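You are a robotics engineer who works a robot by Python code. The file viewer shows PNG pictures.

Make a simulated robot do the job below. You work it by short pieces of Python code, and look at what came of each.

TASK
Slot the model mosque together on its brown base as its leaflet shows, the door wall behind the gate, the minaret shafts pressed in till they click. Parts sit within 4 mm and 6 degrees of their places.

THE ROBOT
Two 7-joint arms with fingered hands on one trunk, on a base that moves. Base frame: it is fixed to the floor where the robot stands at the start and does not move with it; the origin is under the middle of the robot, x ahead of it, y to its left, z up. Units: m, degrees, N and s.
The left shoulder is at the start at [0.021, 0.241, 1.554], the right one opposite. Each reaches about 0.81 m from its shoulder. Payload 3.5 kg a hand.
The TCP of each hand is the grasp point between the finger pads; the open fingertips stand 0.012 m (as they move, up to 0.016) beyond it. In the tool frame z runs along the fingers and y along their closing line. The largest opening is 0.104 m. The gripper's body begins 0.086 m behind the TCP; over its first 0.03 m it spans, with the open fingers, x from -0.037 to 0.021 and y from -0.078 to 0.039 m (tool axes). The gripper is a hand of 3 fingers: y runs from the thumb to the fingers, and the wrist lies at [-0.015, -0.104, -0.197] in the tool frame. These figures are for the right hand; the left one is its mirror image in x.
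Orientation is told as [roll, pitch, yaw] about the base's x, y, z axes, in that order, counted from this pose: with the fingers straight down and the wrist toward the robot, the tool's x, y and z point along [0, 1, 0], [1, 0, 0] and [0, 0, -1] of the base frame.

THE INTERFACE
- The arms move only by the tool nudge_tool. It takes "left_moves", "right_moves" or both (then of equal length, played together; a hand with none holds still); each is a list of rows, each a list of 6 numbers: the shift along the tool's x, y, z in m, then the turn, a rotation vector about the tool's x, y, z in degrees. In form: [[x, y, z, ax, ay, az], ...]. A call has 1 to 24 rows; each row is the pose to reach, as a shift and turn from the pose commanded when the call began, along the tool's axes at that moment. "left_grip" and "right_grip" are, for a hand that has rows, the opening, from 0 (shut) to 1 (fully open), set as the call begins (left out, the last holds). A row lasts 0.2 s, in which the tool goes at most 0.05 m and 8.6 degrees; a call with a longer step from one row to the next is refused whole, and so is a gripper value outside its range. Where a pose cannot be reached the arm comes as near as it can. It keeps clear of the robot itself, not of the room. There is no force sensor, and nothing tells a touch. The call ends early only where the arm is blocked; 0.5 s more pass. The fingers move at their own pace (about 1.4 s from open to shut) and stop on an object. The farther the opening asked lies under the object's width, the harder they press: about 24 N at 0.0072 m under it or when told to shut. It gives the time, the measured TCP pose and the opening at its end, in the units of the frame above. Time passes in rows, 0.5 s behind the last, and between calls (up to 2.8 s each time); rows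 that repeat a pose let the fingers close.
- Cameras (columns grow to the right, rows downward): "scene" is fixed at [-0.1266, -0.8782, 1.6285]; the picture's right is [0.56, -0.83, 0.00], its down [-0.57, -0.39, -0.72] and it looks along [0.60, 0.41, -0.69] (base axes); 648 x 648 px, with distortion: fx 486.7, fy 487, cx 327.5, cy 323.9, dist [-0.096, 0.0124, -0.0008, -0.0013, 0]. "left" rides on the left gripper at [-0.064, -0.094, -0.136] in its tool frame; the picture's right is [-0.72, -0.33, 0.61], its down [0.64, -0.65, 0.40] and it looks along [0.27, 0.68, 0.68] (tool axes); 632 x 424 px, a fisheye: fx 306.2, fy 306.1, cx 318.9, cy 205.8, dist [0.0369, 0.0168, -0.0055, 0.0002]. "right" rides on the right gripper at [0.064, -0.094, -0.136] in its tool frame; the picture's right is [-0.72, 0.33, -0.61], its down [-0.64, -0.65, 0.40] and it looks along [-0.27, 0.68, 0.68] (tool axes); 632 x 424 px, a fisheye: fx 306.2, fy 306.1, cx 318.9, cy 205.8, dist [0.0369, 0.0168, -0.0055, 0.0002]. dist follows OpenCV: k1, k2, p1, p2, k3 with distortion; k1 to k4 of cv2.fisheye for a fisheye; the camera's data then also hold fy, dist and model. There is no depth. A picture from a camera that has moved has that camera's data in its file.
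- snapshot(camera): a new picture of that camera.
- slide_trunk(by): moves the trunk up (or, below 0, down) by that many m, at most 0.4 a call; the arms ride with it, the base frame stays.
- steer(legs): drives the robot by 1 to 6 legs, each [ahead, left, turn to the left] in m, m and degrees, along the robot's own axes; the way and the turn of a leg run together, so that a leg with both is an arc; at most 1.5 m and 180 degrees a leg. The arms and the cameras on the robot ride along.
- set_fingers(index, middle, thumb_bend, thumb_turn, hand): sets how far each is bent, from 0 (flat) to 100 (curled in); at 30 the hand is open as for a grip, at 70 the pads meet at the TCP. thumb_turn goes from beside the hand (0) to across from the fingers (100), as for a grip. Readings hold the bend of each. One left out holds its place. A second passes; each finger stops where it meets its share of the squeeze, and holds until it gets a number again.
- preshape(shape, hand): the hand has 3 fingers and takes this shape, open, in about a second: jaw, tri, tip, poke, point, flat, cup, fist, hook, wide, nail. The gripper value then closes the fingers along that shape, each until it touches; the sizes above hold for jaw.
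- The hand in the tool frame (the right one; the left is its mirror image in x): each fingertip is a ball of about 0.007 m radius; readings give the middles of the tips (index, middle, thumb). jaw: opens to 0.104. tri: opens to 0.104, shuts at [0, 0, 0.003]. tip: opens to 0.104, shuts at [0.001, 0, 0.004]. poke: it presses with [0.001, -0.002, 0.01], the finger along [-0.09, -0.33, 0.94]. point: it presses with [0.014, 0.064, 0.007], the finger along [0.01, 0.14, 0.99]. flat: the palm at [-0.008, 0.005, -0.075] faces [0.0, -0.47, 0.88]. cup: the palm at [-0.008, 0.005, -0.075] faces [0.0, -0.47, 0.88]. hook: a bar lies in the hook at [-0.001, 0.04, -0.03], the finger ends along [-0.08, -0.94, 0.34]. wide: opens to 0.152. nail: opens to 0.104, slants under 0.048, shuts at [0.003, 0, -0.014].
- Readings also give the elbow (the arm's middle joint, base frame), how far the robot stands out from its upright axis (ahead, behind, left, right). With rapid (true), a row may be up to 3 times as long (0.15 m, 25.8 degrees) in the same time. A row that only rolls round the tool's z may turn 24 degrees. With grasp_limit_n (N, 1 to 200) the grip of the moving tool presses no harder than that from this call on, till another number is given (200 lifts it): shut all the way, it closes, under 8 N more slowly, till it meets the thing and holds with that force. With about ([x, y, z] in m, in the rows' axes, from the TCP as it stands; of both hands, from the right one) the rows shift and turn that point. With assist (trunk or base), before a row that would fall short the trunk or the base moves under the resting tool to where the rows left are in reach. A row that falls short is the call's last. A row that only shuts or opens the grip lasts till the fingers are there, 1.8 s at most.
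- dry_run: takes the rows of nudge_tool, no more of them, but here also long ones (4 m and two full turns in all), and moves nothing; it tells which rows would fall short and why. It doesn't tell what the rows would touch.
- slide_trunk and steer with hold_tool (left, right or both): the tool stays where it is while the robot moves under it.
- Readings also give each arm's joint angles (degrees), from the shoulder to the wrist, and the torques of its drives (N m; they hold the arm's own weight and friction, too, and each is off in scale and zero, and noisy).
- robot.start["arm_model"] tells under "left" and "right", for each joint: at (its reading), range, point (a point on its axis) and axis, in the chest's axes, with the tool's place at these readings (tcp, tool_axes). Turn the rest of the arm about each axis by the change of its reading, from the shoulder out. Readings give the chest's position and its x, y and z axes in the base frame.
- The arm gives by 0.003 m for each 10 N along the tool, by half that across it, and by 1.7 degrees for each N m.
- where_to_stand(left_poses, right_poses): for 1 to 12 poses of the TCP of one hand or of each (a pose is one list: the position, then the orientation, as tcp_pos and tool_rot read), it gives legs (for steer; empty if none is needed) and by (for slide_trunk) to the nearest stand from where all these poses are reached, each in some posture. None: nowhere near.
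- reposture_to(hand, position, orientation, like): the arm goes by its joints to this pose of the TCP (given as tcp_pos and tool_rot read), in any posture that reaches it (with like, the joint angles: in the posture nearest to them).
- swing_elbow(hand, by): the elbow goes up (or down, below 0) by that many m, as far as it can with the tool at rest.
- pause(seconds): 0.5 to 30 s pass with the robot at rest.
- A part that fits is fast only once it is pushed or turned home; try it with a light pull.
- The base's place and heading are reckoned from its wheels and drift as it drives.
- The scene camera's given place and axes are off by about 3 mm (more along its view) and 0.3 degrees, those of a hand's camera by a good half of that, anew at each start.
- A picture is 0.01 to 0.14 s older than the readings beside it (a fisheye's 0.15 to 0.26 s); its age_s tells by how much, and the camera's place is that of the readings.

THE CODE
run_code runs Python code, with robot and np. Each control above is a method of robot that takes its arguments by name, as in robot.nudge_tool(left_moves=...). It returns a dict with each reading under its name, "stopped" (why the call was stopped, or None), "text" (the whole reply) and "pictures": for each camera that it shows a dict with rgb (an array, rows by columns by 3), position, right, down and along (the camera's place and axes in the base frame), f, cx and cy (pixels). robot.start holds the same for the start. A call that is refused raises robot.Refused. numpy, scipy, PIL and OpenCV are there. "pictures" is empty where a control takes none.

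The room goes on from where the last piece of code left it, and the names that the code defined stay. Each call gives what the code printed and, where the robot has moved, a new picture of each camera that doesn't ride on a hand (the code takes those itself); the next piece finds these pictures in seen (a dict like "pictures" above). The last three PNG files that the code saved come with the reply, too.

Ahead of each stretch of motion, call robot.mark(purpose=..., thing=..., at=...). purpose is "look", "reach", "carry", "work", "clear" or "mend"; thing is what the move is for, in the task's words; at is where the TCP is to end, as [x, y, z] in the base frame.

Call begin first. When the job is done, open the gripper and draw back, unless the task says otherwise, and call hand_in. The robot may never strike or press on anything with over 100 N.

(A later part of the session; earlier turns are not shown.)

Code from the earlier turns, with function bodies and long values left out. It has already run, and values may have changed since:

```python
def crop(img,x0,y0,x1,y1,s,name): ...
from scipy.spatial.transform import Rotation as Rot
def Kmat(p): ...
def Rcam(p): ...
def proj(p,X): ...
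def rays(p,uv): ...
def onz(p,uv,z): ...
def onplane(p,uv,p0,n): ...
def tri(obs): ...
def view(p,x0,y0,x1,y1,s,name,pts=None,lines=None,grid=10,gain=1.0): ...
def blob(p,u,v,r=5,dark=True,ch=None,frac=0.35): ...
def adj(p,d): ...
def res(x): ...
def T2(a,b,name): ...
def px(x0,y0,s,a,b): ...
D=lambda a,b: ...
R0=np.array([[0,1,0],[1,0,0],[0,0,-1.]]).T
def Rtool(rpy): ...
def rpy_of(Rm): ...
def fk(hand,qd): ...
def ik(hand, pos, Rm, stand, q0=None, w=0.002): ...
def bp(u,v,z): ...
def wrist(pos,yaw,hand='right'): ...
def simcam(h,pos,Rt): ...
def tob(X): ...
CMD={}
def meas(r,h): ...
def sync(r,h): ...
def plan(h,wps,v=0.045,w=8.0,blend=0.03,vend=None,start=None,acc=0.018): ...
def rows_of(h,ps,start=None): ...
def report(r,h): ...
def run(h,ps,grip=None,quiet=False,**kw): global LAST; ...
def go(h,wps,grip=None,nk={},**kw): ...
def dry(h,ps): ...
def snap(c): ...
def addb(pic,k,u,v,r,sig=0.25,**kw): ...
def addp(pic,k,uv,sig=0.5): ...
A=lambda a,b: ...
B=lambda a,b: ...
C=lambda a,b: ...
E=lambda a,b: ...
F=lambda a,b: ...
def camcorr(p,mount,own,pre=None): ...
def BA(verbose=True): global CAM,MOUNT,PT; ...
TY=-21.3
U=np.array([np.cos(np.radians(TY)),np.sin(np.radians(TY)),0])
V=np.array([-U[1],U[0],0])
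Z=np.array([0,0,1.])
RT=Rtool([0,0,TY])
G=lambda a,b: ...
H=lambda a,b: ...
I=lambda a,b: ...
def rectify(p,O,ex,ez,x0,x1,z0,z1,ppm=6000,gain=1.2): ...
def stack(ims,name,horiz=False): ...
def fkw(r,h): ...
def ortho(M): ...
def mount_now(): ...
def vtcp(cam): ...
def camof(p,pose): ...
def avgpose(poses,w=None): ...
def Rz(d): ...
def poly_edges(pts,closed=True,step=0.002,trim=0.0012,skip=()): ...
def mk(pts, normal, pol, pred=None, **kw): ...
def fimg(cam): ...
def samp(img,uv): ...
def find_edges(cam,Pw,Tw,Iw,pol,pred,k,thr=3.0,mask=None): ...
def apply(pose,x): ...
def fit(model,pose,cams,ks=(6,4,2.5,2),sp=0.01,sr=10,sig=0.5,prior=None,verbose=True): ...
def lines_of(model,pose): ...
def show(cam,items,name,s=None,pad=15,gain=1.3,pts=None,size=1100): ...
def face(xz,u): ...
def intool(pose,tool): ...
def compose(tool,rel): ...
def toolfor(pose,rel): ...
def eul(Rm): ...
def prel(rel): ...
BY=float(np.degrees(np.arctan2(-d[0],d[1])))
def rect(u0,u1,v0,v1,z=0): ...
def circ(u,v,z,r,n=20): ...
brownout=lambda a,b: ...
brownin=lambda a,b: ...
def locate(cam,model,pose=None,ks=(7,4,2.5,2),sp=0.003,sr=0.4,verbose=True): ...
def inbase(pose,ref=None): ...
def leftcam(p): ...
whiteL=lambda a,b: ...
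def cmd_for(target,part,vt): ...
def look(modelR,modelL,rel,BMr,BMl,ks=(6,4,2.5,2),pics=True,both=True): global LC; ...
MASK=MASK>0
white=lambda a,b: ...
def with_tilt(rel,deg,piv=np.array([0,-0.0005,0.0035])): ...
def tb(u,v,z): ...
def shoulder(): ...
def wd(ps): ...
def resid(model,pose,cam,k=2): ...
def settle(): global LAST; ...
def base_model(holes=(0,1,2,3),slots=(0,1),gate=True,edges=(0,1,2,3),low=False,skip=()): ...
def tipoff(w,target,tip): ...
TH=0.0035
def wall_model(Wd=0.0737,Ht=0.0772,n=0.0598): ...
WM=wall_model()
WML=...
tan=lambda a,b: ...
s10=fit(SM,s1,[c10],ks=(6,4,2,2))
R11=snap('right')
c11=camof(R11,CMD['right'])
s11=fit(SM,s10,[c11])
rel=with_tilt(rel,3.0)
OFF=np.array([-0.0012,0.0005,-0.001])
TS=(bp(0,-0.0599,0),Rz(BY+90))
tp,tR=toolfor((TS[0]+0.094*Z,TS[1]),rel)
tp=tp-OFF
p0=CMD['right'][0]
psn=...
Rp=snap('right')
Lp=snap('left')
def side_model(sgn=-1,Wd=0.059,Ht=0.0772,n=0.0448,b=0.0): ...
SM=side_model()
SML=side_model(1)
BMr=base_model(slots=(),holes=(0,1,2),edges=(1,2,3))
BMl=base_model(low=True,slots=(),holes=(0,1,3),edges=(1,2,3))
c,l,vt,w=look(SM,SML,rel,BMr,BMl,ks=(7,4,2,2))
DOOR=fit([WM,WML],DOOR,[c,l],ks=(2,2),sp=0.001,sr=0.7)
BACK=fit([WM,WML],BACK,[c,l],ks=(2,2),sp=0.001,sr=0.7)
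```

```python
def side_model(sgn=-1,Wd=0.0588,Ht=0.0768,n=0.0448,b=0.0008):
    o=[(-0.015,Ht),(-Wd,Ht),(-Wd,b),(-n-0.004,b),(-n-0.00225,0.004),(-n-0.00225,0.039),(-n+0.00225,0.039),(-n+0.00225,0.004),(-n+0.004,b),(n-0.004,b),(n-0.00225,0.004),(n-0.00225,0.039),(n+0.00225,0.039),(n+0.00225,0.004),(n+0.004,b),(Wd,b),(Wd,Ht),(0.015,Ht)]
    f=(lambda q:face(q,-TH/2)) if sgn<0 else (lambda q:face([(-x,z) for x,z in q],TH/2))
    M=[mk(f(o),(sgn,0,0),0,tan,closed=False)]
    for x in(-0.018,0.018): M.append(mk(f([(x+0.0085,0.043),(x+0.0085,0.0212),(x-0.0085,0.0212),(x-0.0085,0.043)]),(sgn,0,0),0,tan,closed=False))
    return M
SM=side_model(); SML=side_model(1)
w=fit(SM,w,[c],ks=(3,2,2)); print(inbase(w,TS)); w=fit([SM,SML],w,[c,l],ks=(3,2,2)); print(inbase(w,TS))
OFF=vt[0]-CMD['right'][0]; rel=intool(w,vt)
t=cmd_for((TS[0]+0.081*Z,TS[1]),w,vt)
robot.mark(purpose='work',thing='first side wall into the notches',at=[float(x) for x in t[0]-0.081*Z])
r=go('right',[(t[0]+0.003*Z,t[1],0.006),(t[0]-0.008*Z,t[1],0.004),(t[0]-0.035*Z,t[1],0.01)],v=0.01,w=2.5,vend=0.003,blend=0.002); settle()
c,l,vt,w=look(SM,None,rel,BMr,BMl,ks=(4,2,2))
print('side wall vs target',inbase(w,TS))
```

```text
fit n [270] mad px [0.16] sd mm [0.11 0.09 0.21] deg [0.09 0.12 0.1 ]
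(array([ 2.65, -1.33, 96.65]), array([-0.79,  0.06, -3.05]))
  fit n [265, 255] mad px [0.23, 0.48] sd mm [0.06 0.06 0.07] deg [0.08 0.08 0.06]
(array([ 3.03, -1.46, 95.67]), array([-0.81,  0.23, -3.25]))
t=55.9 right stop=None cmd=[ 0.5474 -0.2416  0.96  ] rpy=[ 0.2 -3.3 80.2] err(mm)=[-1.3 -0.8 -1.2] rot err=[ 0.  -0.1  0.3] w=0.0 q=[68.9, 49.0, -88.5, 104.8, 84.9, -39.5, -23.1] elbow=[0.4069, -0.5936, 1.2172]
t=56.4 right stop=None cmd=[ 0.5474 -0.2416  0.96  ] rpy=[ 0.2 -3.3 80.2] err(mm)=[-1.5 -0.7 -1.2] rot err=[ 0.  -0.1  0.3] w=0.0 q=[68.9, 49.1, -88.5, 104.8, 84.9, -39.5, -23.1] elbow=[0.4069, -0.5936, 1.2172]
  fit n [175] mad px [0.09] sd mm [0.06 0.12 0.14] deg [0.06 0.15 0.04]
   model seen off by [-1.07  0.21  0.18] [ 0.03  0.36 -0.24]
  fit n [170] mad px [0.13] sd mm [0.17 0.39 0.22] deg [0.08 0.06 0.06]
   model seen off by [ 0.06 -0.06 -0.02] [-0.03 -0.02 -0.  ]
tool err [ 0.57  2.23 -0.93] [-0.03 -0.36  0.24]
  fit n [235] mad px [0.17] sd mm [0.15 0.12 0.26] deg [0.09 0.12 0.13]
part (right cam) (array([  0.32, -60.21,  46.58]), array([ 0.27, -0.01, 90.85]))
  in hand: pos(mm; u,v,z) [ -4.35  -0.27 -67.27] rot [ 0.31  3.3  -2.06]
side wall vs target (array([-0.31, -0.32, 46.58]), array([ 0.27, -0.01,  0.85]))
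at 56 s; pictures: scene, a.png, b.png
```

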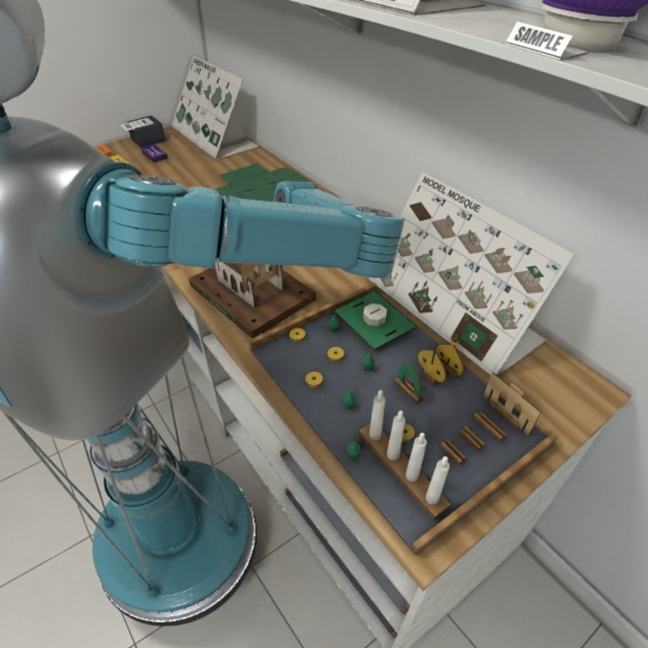

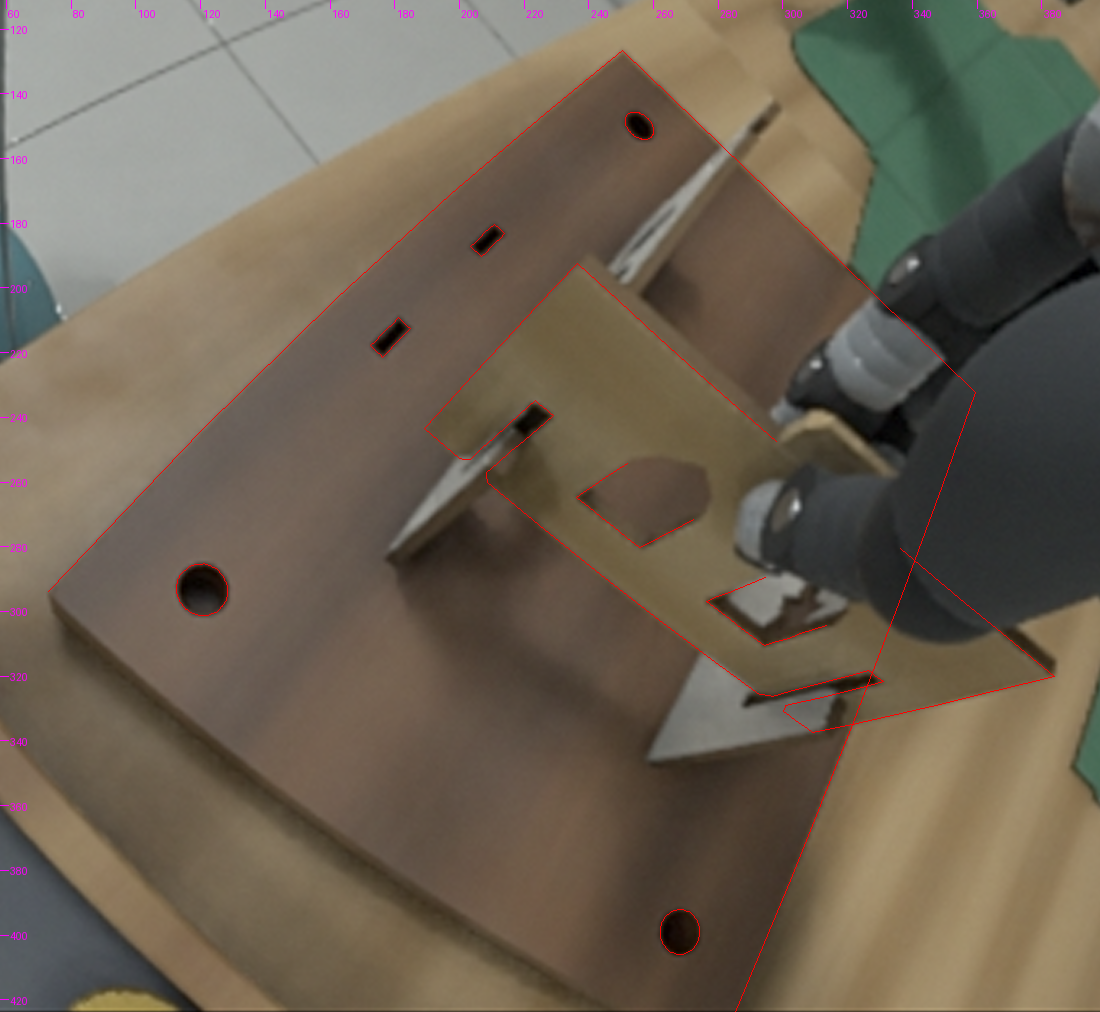

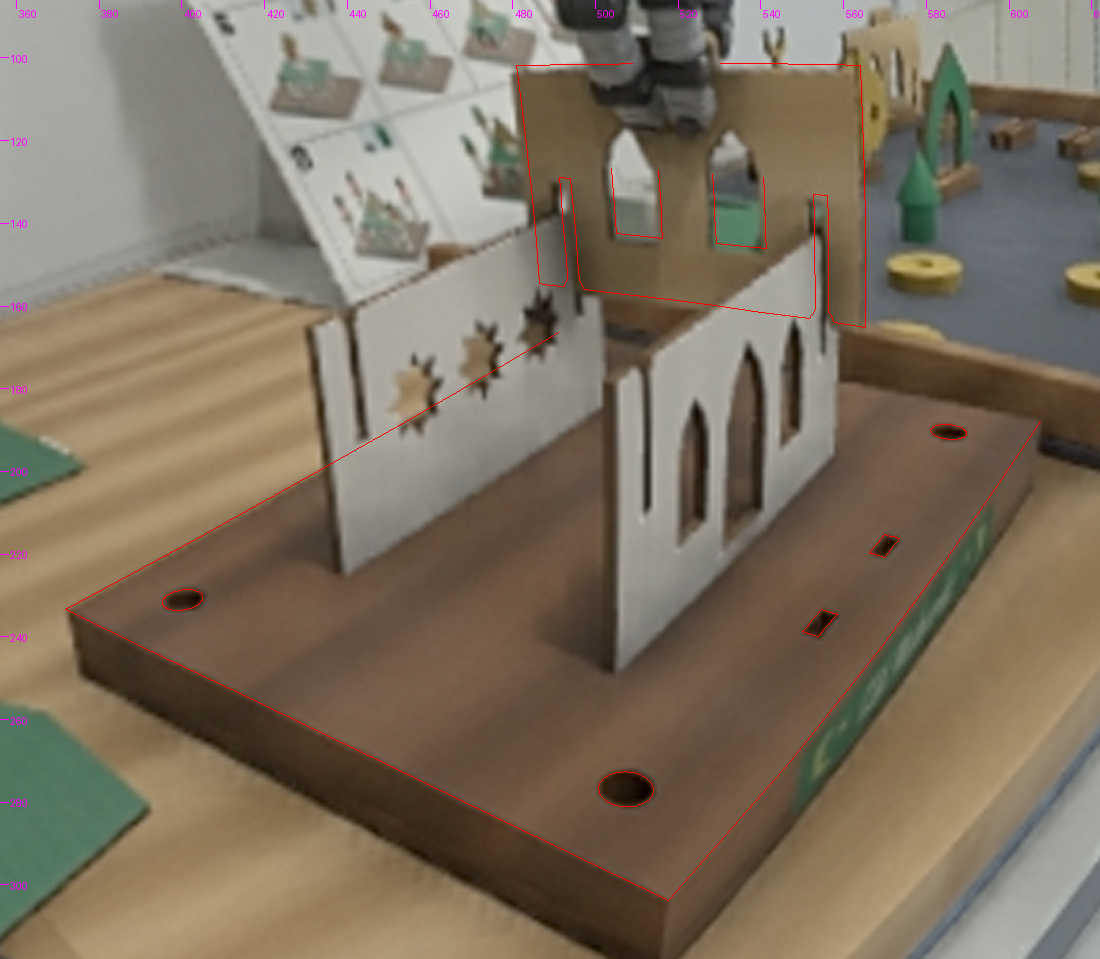

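```python
OFF=vt[0]-CMD['right'][0]; rel=intool(w,vt)
t=cmd_for((TS[0]+0.043*Z,TS[1]),w,vt)
r=go('right',[(t[0],t[1],0.004),(t[0]-0.015*Z,t[1],0.004)],v=0.005,w=2,vend=0.003,blend=0.001); settle()
c,l,vt,w=look(SM,None,rel,BMr,BMl,ks=(4,2,2),pics=False); e=inbase(w,TS); print(e)
if e[0][2]<30.5 and np.abs(e[1]).max()<2:
    OFF=vt[0]-CMD['right'][0]; rel=intool(w,vt)
    t=cmd_for((TS[0]-0.0012*Z,TS[1]),w,vt)
    r=go('right',[t],v=0.008,w=2,vend=0.003); settle()
    c,l,vt,w=look(SM,None,rel,BMr,BMl,ks=(4,2,2)); e=inbase(w,TS); print(e)
```

```text
t=57.7 right stop=None cmd=[ 0.5469 -0.2412  0.9414] rpy=[-0.1 -3.3 79.3] err(mm)=[-2.7  0.5 -0.7] rot err=[0.1 0.1 0.4] w=0.0 q=[66.7, 48.2, -89.1, 103.3, 82.8, -37.4, -22.7] elbow=[0.4046, -0.5896, 1.2099]
t=58.2 right stop=None cmd=[ 0.5469 -0.2412  0.9414] rpy=[-0.1 -3.3 79.3] err(mm)=[-2.8  0.5 -0.7] rot err=[0.1 0.1 0.4] w=0.0 q=[66.7, 48.2, -89.1, 103.3, 82.8, -37.4, -22.7] elbow=[0.4046, -0.5896, 1.2099]
  fit n [178] mad px [0.09] sd mm [0.06 0.11 0.12] deg [0.05 0.14 0.03]
   model seen off by [ 0.56 -0.17  0.52] [-0.06  0.13 -0.28]
  fit n [169] mad px [0.13] sd mm [0.16 0.39 0.22] deg [0.08 0.06 0.06]
   model seen off by [-0.04  0.12  0.05] [ 0.03  0.02 -0.02]
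tool err [ 0.07  2.24 -1.55] [ 0.06 -0.13  0.28]
  fit n [198] mad px [0.19] sd mm [0.14 0.12 0.25] deg [0.09 0.14 0.13]
part (right cam) (array([ -0.41, -60.04,  27.24]), array([ 0.1 ,  0.12, 89.9 ]))
  in hand: pos(mm; u,v,z) [ -4.45  -0.62 -67.41] rot [ 0.17  3.46 -2.2 ]
(array([-0.14,  0.41, 27.24]), array([ 0.1 ,  0.12, -0.1 ]))
t=59.4 right stop=None cmd=[ 0.5472 -0.2412  0.913 ] rpy=[-0.2 -3.4 79.5] err(mm)=[-1.2 -0.5 -1.9] rot err=[-0.   0.2  0.3] w=0.0 q=[65.0, 46.6, -91.2, 99.5, 83.4, -34.1, -25.7] elbow=[0.4068, -0.5836, 1.1966]
t=59.9 right stop=None cmd=[ 0.5472 -0.2412  0.913 ] rpy=[-0.2 -3.4 79.5] err(mm)=[-1.1 -0.7 -1.9] rot err=[-0.   0.2  0.3] w=0.0 q=[64.9, 46.6, -91.2, 99.5, 83.4, -34.1, -25.7] elbow=[0.4068, -0.5836, 1.1966]
  fit n [172] mad px [0.1] sd mm [0.05 0.11 0.1 ] deg [0.05 0.13 0.03]
   model seen off by [-0.51  0.3  -0.76] [ 0.01  0.11 -0.17]
  fit n [168] mad px [0.13] sd mm [0.17 0.39 0.22] deg [0.08 0.06 0.06]
   model seen off by [ 0.21 -0.14 -0.23] [-0.02 -0.01  0.01]
tool err [ 0.62  1.91 -0.81] [-0.01 -0.11  0.17]
  fit n [177] mad px [0.19] sd mm [0.13 0.12 0.25] deg [0.1  0.18 0.14]
part (right cam) (array([  0.72, -60.12,  -0.4 ]), array([-0.64, -0.39, 89.81]))
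  in hand: pos(mm; u,v,z) [ -4.39  -0.75 -67.35] rot [-0.49  3.   -2.28]
(array([-0.22, -0.72, -0.4 ]), array([-0.64, -0.39, -0.19]))
at 60 s; pictures: scene, a.png, b.png
```

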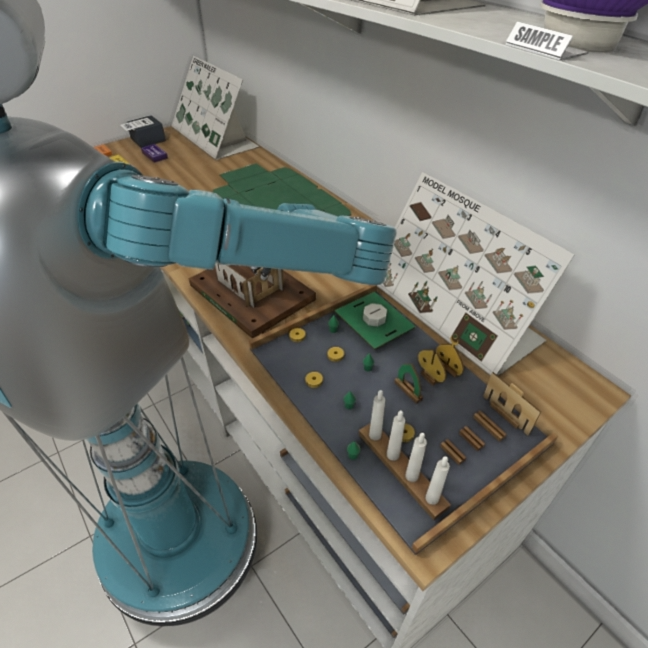

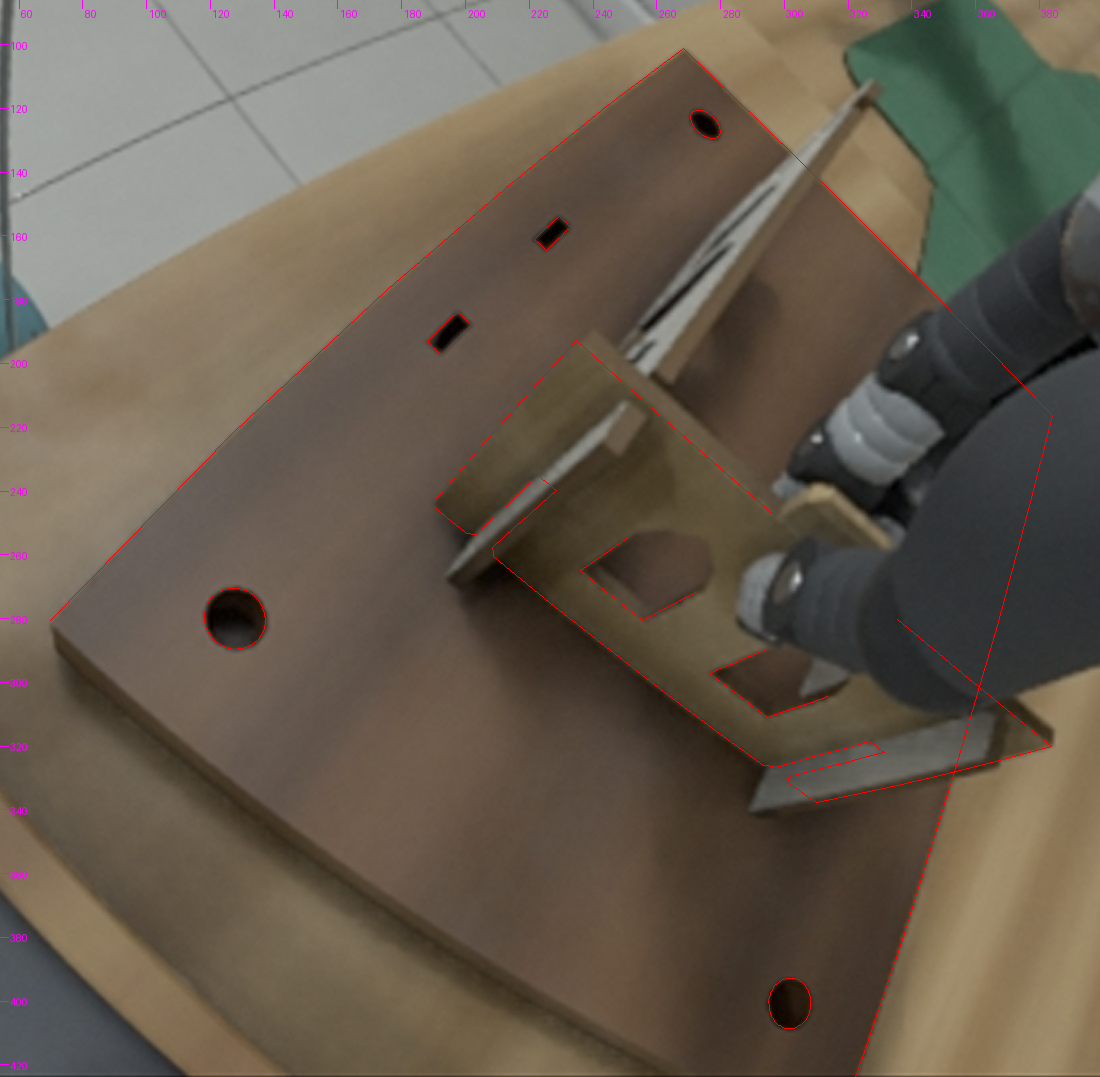

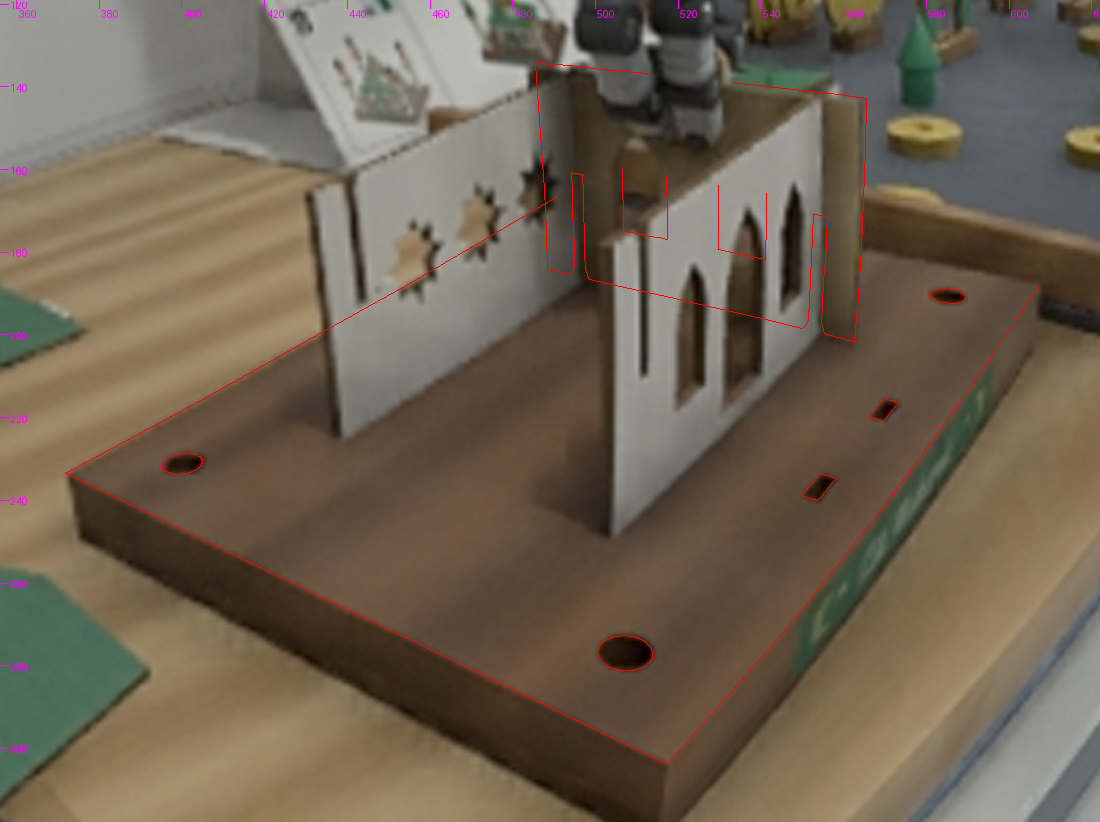

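```python
SIDER=w
s2=fit([SM[1:]+[SM[0]]],(tb(0.8183,-0.600,0.8272),Rz(TY)),[CAM['R5']],ks=(3,2),sp=0.001,sr=1); print(s2[0]@U,s2[0]@V,s2[0][2],eul(s2[1]))
gs=tb(0.8188,-0.6005,0.8955)
robot.mark(purpose='clear',thing='first side wall',at=[float(x) for x in CMD['right'][0]+0.07*Z])
r=run('right',[CMD['right']],grip=0.22)
robot.mark(purpose='reach',thing='second side wall',at=[float(x) for x in gs])
p,Rc=CMD['right']
psn=plan('right',[(p+0.03*Z,Rc,0.02),(p+0.08*Z,Rc),(tb(0.72,-0.30,0.995),Rtool([0,0,30])),(gs+0.095*Z-0.01*U,RT),(gs+0.03*Z,RT,0.025),(gs,RT,0.012)],blend=0.06)
print(len(psn),wd(psn)); dry('right',psn)
r=run('right',psn); settle()
R12=snap('right'); c12=camof(R12,CMD['right']); c12['mask']=MASK
s12=fit(SM,s2,[c12],ks=(6,4,2,2)); print((s12[0]-s2[0])*1000,eul(s12[1])); prel(intool((s12[0]+s12[1]@[0,0,0.0725],s12[1]),CMD['right']))
view(R12,0,0,632,424,2,'a.png',gain=1.2,grid=20); show(c12,[(SM,s12)],'b.png')
```

```text
fit n [129] mad px [0.18] sd mm [0.38 0.28 0.55] deg [0.25 0.37 0.45]
0.8174975509080173 -0.6000174201622615 0.8286600632432575 [  0.0012   2.5908 -21.375 ]
t=61.4 right stop=None cmd=[ 0.5472 -0.2412  0.913 ] rpy=[-0.2 -3.4 79.5] err(mm)=[-1.5 -1.6 -1.4] rot err=[-0.   0.2  0.3] w=0.0237 q=[64.9, 46.6, -91.2, 99.5, 83.4, -34.0, -25.8] elbow=[0.4068, -0.5836, 1.1966]
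21 [0.41 0.4  0.38 0.37 0.36 0.36 0.36 0.36 0.37 0.38 0.39 0.4  0.42 0.44 0.46 0.49 0.51 0.52 0.53 0.54 0.54]
every row is in reach
right fingertips at the last pose, as now bent (base frame): [[0.564, -0.858, 0.891], [0.558, -0.874, 0.891], [0.527, -0.85, 0.892]]
t=66.0 right stop=None cmd=[ 0.5447 -0.8569  0.8955] rpy=[  0.    0.  -21.3] err(mm)=[ 1.8 -0.6  0.4] rot err=[-0.2 -0.2  0.3] w=0.0247 q=[52.2, 83.6, -97.0, 56.0, 141.9, -13.2, -30.6] elbow=[0.2635, -0.7017, 1.2628]
t=66.5 right stop=None cmd=[ 0.5447 -0.8569  0.8955] rpy=[  0.    0.  -21.3] err(mm)=[ 1.7 -0.4  0.6] rot err=[-0.2 -0.3  0.3] w=0.0247 q=[52.3, 83.7, -97.0, 56.1, 141.7, -13.2, -30.4] elbow=[0.2635, -0.7017, 1.2628]
  fit n [201] mad px [0.16] sd mm [0.15 0.17 0.42] deg [0.11 0.13 0.16]
[-0.387   0.5599 -1.7868] [  0.7806   1.5441 -21.6106]
  in hand: pos(mm; u,v,z) [ 0.08 -0.13  3.84] rot [ 0.78  1.54 -0.31]
at 67 s; pictures: scene, a.png, b.png
```

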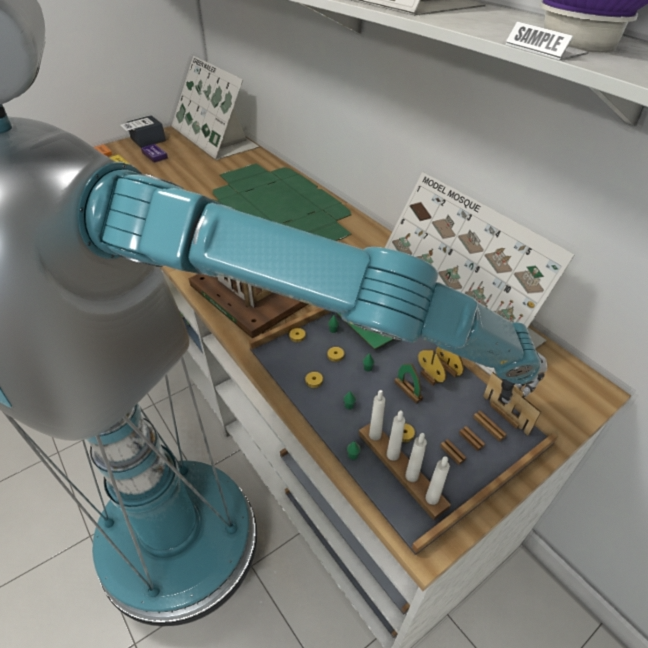

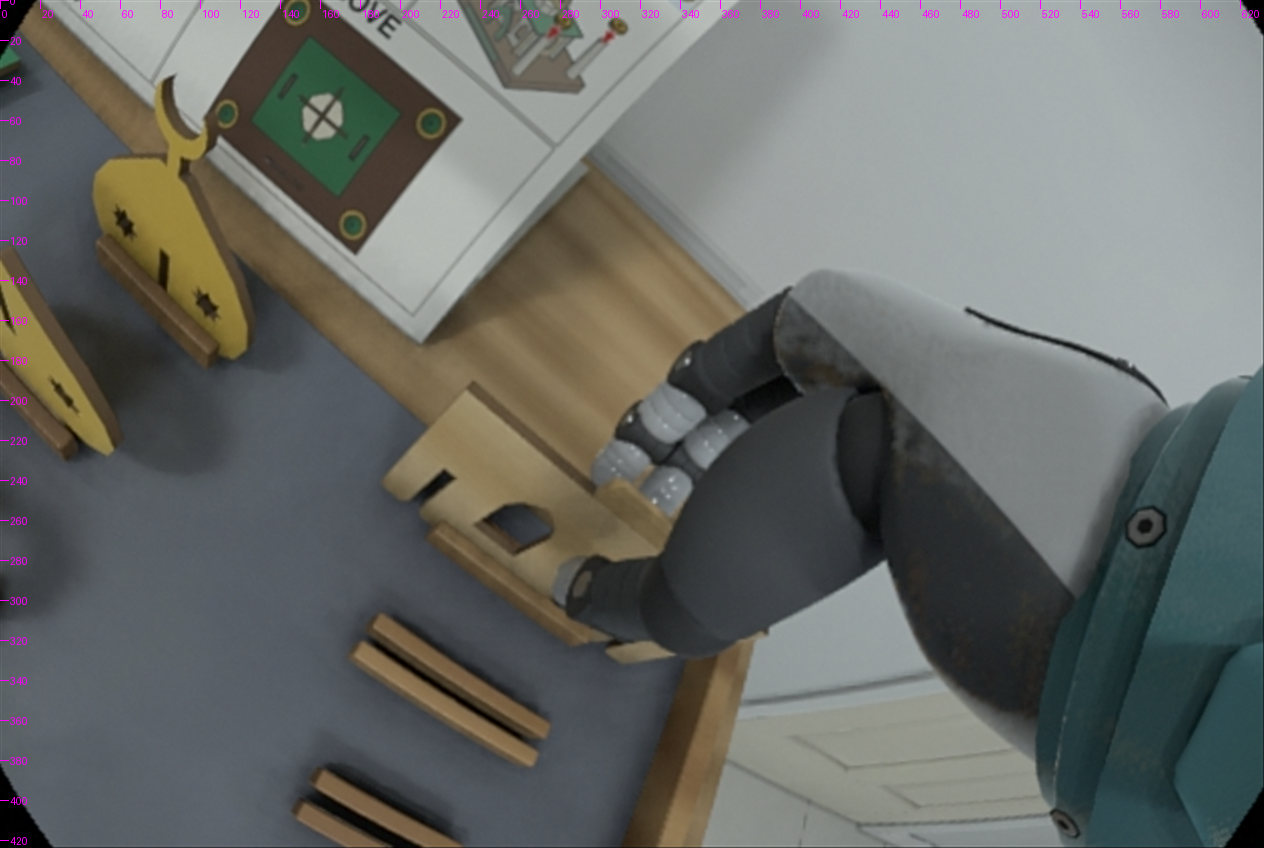

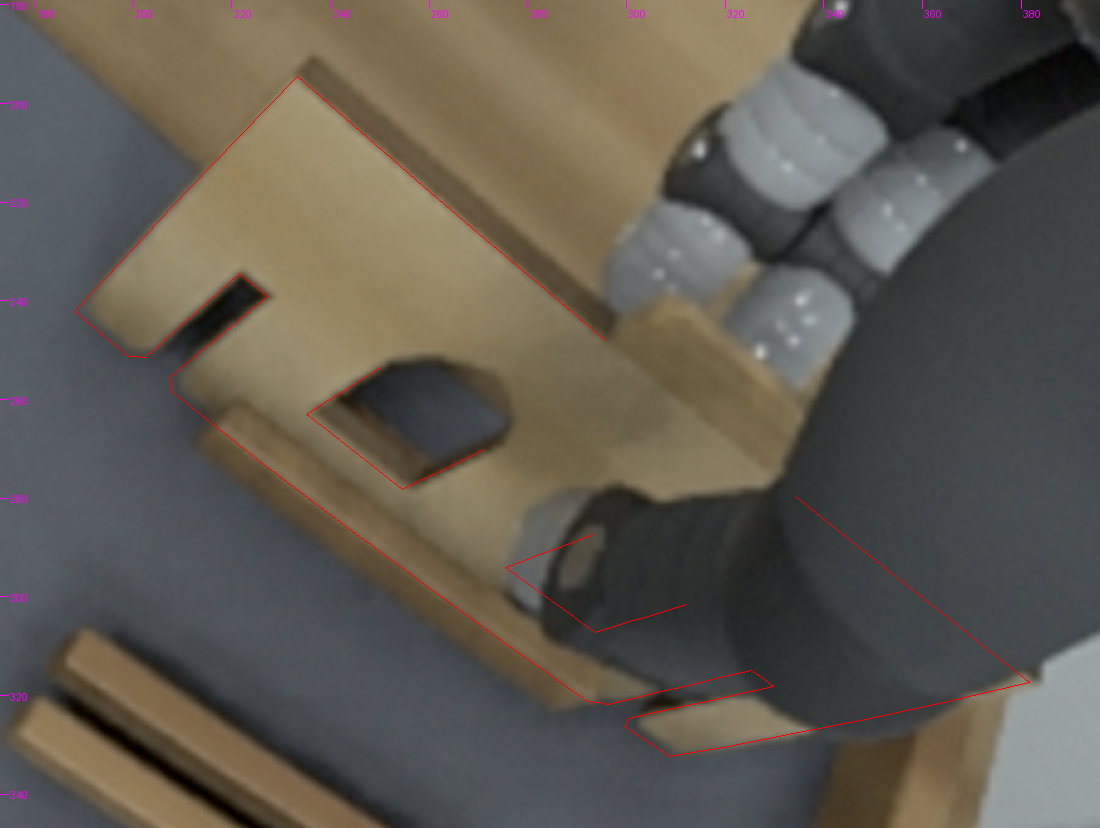

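```python
r=run('right',[CMD['right']],grip=0)
R13=snap('right'); c13=camof(R13,CMD['right']); c13['mask']=MASK
s13=fit(SM,s12,[c13]); rel=intool(s13,CMD['right']); prel(rel)
rel=(R0.T@np.array([-0.0043,(R0@rel[0])[1],(R0@rel[0])[2]+0.001]),R0.T@Rot.from_euler('xyz',[0,3.2,-1.5],degrees=True).as_matrix())
OFF=np.array([0.0,0.0022,-0.001])
TS=(bp(0,0.0597,0),Rz(BY+90))
tp,tR=toolfor((TS[0]+0.092*Z,TS[1]),rel); tp=tp-OFF; print(tp,rpy_of(tR))
p0=CMD['right'][0]
psn=plan('right',[(p0+0.025*Z,RT,0.015),(p0+0.135*Z-0.005*U,RT),(tb(0.70,-0.28,1.035),Rtool([0,0,35])),(np.r_[tp[:2],1.033],tR),(tp,tR,0.012)],blend=0.06)
print(len(psn),wd(psn)); dry('right',psn)
robot.mark(purpose='carry',thing='second side wall',at=[float(x) for x in tp-0.092*Z])
r=run('right',psn); settle()
BMr=base_model(slots=(),holes=(0,1,2),edges=(2,3,0)); BMl=base_model(low=True,slots=(),holes=(0,1,3),edges=(1,2,3))
c,l,vt,w=look(SM,SML,rel,BMr,BMl,ks=(7,4,2,2))
print('side wall vs target',inbase(w,TS))
```

```text
t=68.3 right stop=None cmd=[ 0.5447 -0.8569  0.8955] rpy=[  0.    0.  -21.3] err(mm)=[ 1.7 -0.6  0.7] rot err=[-0.2 -0.3  0.3] w=0.0015 q=[52.3, 83.7, -97.0, 56.1, 141.7, -13.1, -30.4] elbow=[0.2635, -0.7017, 1.2628]
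  fit n [274] mad px [0.18] sd mm [0.1  0.13 0.26] deg [0.1 0.1 0.1]
  in hand: pos(mm; u,v,z) [ -1.65   1.04 -66.34] rot [ 1.03  1.03 -0.8 ]
[ 0.575  -0.1245  1.0036] [-0.0839 -3.1989 79.0227]
23 [0.53 0.53 0.51 0.5  0.47 0.45 0.42 0.4  0.38 0.37 0.36 0.35 0.34 0.34 0.34 0.34 0.36 0.37 0.39 0.42 0.43 0.44 0.44]
every row is in reach
right fingertips at the last pose, as now bent (base frame): [[0.566, -0.117, 0.999], [0.584, -0.119, 0.999], [0.571, -0.13, 1.0]]
t=73.4 right stop=None cmd=[ 0.575  -0.1245  1.0036] rpy=[-0.1 -3.2 79. ] err(mm)=[-0.7 -0.1 -1.6] rot err=[-0.1  0.  -0. ] w=0.0014 q=[75.0, 28.9, -86.6, 93.5, 79.1, -45.7, -8.7] elbow=[0.4584, -0.496, 1.224]
t=73.9 right stop=None cmd=[ 0.575  -0.1245  1.0036] rpy=[-0.1 -3.2 79. ] err(mm)=[-0.7 -0.3 -1.6] rot err=[-0.1  0.  -0.1] w=0.0009 q=[75.0, 28.9, -86.6, 93.5, 79.1, -45.6, -8.7] elbow=[0.4584, -0.496, 1.224]
  fit n [119] mad px [0.14] sd mm [0.09 0.19 0.43] deg [0.24 0.18 0.05]
   model seen off by [-0.37  0.53  1.29] [0.22 0.08 0.05]
  fit n [169] mad px [0.13] sd mm [0.16 0.39 0.22] deg [0.08 0.06 0.06]
   model seen off by [-0.19  0.07  0.19] [ 0.01  0.01 -0.  ]
tool err [ 0.19  2.26 -2.5 ] [-0.22 -0.08 -0.05]
  fit n [216] mad px [0.39] sd mm [0.15 0.13 0.29] deg [0.13 0.13 0.15]
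part (right cam) (array([ 1.25, 57.31, 92.  ]), array([-0.31,  3.02, 88.44]))
  fit n [198, 252] mad px [0.31, 0.38] sd mm [0.06 0.07 0.06] deg [0.1  0.08 0.07]
part (both) (array([ 2.09, 59.13, 88.47]), array([-1.15,  1.16, 87.88]))
  in hand: pos(mm; u,v,z) [ -4.9   -0.71 -67.35] rot [-1.13  4.16 -3.58]
side wall vs target (array([-0.57, -2.09, 88.47]), array([-1.15,  1.16, -2.12]))
at 74 s; pictures: scene, a.png, b.png
```

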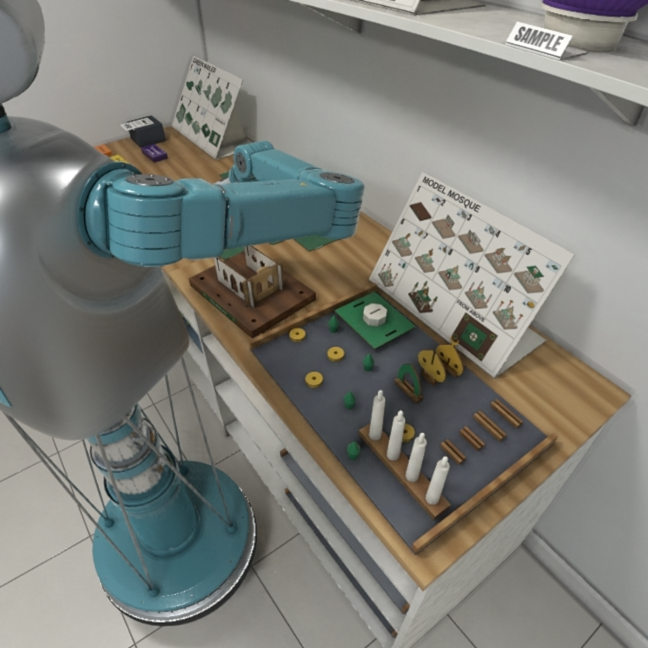

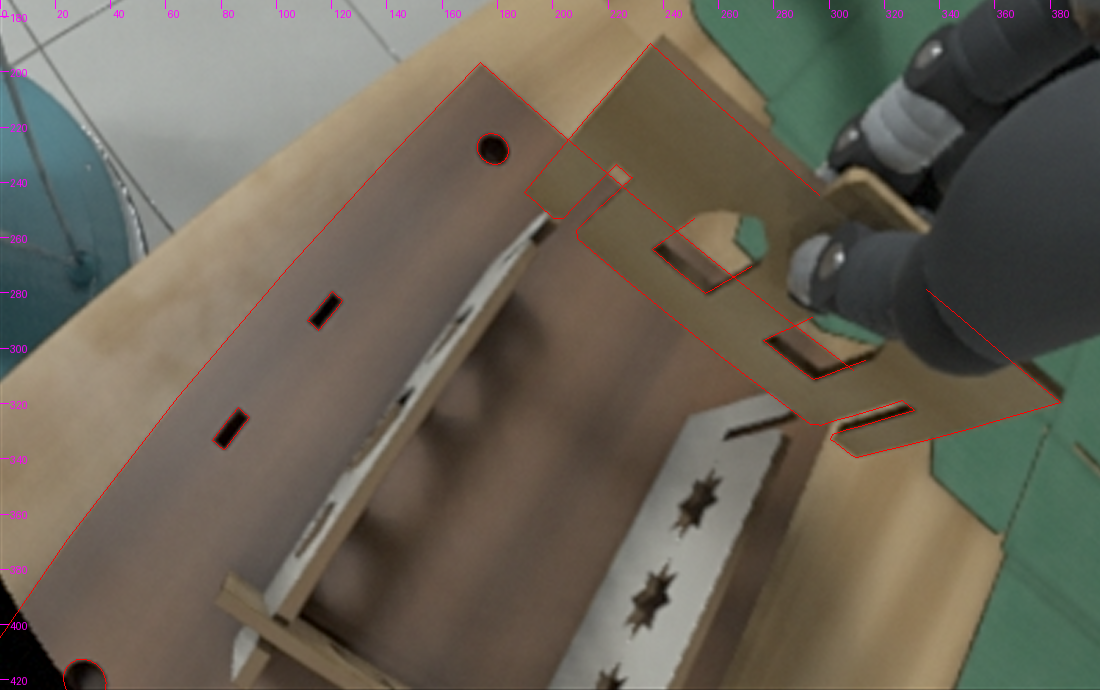

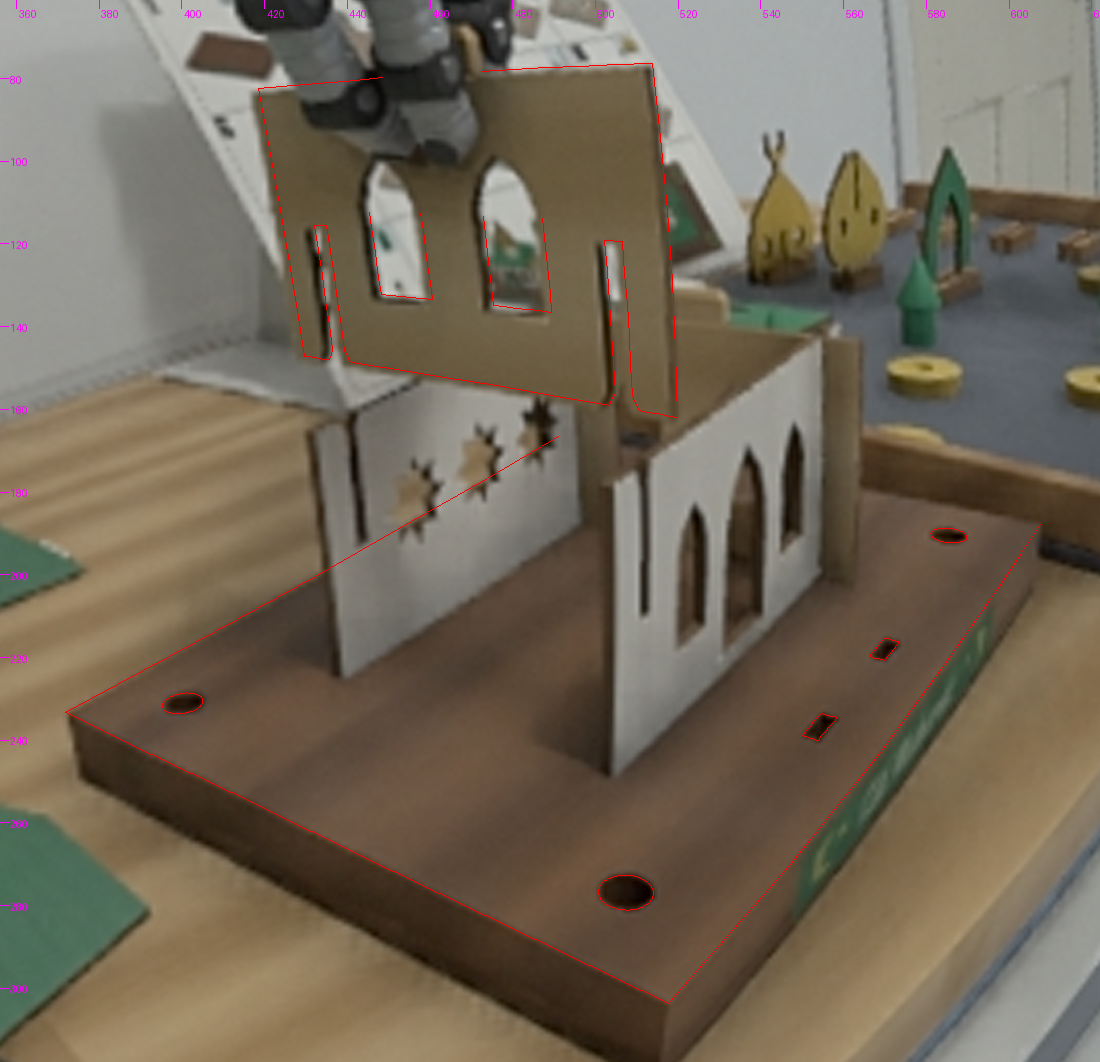

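```python
def find_edges(cam,Pw,Tw,Iw,pol,pred,k,thr=3.0,mask=None):
    img=fimg(cam); uv=proj(cam,Pw); t=proj(cam,Pw+1e-4*Tw)-uv; t/=np.linalg.norm(t,axis=1)[:,None]+1e-12
    n=np.stack([-t[:,1],t[:,0]],1); ii=proj(cam,Pw+1e-4*Iw)-uv; n*=np.sign((n*ii).sum(1)+1e-15)[:,None]
    ss=np.arange(-k-1,k+1.01,0.25); pts=uv[:,None,:]+ss[None,:,None]*n[:,None,:]
    pr=(samp(img,pts)*2+samp(img,pts+0.8*t[:,None,:])+samp(img,pts-0.8*t[:,None,:]))/4
    g=(pr[:,4:]-pr[:,:-4]); sm=ss[2:-2]; first=isinstance(pol,str)
    if first: sc=np.linalg.norm(g,axis=2)/1.7
    elif isinstance(pol,(list,tuple,np.ndarray)): sc=g@np.array(pol,float)
    else: sc=pol*g.mean(2) if pol else np.linalg.norm(g,axis=2)/1.7
    j=np.argmax(sc*(1-0.25*(sm/(k+1))**2),1); rows=np.arange(len(j)); half=1.3
    if first and k<=3:
        lm=np.zeros_like(sc,bool); lm[:,1:-1]=(sc[:,1:-1]>=sc[:,:-2])&(sc[:,1:-1]>=sc[:,2:])&(sc[:,1:-1]>np.maximum(thr+1,0.25*sc.max(1))[:,None])
        jj=sc.shape[1]-1-np.argmax(lm[:,::-1],1); j=np.where(lm.any(1),jj,j); half=0.6
    m=sc[rows,j]
    ok=(m>thr)&(j>0)&(j<len(sm)-1)
    w=np.clip(sc-0.6*m[:,None],0,None)*(np.abs(sm[None,:]-sm[j][:,None])<half); d=(w*sm).sum(1)/(w.sum(1)+1e-9)
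    q=uv+d[:,None]*n; Hh,Ww=img.shape[:2]
    ok&=(q[:,0]>3)&(q[:,0]<Ww-4)&(q[:,1]>3)&(q[:,1]<Hh-4)
    if pred is not None: ok&=pred(samp(img,q+1.8*n),samp(img,q-1.8*n))
    mask=cam.get('mask') if mask is None else mask
    if mask is not None: ok&=~mask[np.clip(q[:,1].round().astype(int),0,Hh-1),np.clip(q[:,0].round().astype(int),0,Ww-1)]
    return q,n,ok
tan=lambda a,b:(a[:,0]>a[:,2]*1.35)&(a[:,1]>a[:,2]*1.3)&(a[:,1]>0.78*a[:,0])
for e in SM+SML: e['pol']='first'; e['pred']=tan
w1=fit(SM,w,[c],ks=(3,2,2)); print(inbase(w1,TS)); w2=fit(SML,w,[l],ks=(3,2,2),sp=0.003,sr=2); print(inbase(w2,TS))
w=fit([SM,SML],w1,[c,l],ks=(3,2,2)); print(inbase(w,TS))
WLn=[WML[1],mk(face([(-0.0737,0.07),(-0.0737,0),(0.03,0)],-TH/2),(-1,0,0),1,white,closed=False)]
DOOR=fit([WM,WLn],DOOR,[c,l],ks=(2,2),sp=0.001,sr=0.7); BACK=fit([WM,WLn],BACK,[c,l],ks=(2,2),sp=0.001,sr=0.7); print(inbase(DOOR),inbase(BACK))
for W_ in(DOOR,BACK): print('notch top',tob(W_[0]+W_[1]@[0,0.0598,0.0772])*1000)
view(l,405,65,530,205,8,'a.png',lines=lines_of(SML,w)+lines_of(WM,DOOR)+lines_of(WM,BACK),gain=1.2); show(c,[(SM,w)],'b.png')
```

```text
fit n [219] mad px [0.23] sd mm [0.13 0.11 0.24] deg [0.11 0.12 0.11]
(array([-0.91, -1.82, 89.17]), array([-0.78,  1.11, -1.69]))
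  fit n [275] mad px [0.32] sd mm [0.27 0.51 0.14] deg [0.27 0.1  0.17]
(array([-1.32, -2.78, 88.17]), array([-1.05,  0.96, -2.05]))
  fit n [218, 275] mad px [0.25, 0.35] sd mm [0.06 0.06 0.06] deg [0.1  0.07 0.06]
(array([-0.52, -2.16, 88.43]), array([-1.14,  1.22, -2.1 ]))
  fit n [209, 115] mad px [0.17, 0.15] sd mm [0.06 0.17 0.17] deg [0.18 0.06 0.03]
  fit n [155, 115] mad px [0.12, 0.11] sd mm [0.13 0.13 0.18] deg [0.16 0.08 0.1 ]
(array([-45.43,   0.44,   0.42]), array([0.29, 0.26, 0.74])) (array([44.87,  0.07,  0.35]), array([-0.03, -0.27,  0.1 ]))
notch top [[-45.8491  59.8415  77.9181]]
notch top [[44.3905 59.9193 77.5149]]
at 74 s; pictures: a.png, b.png
```

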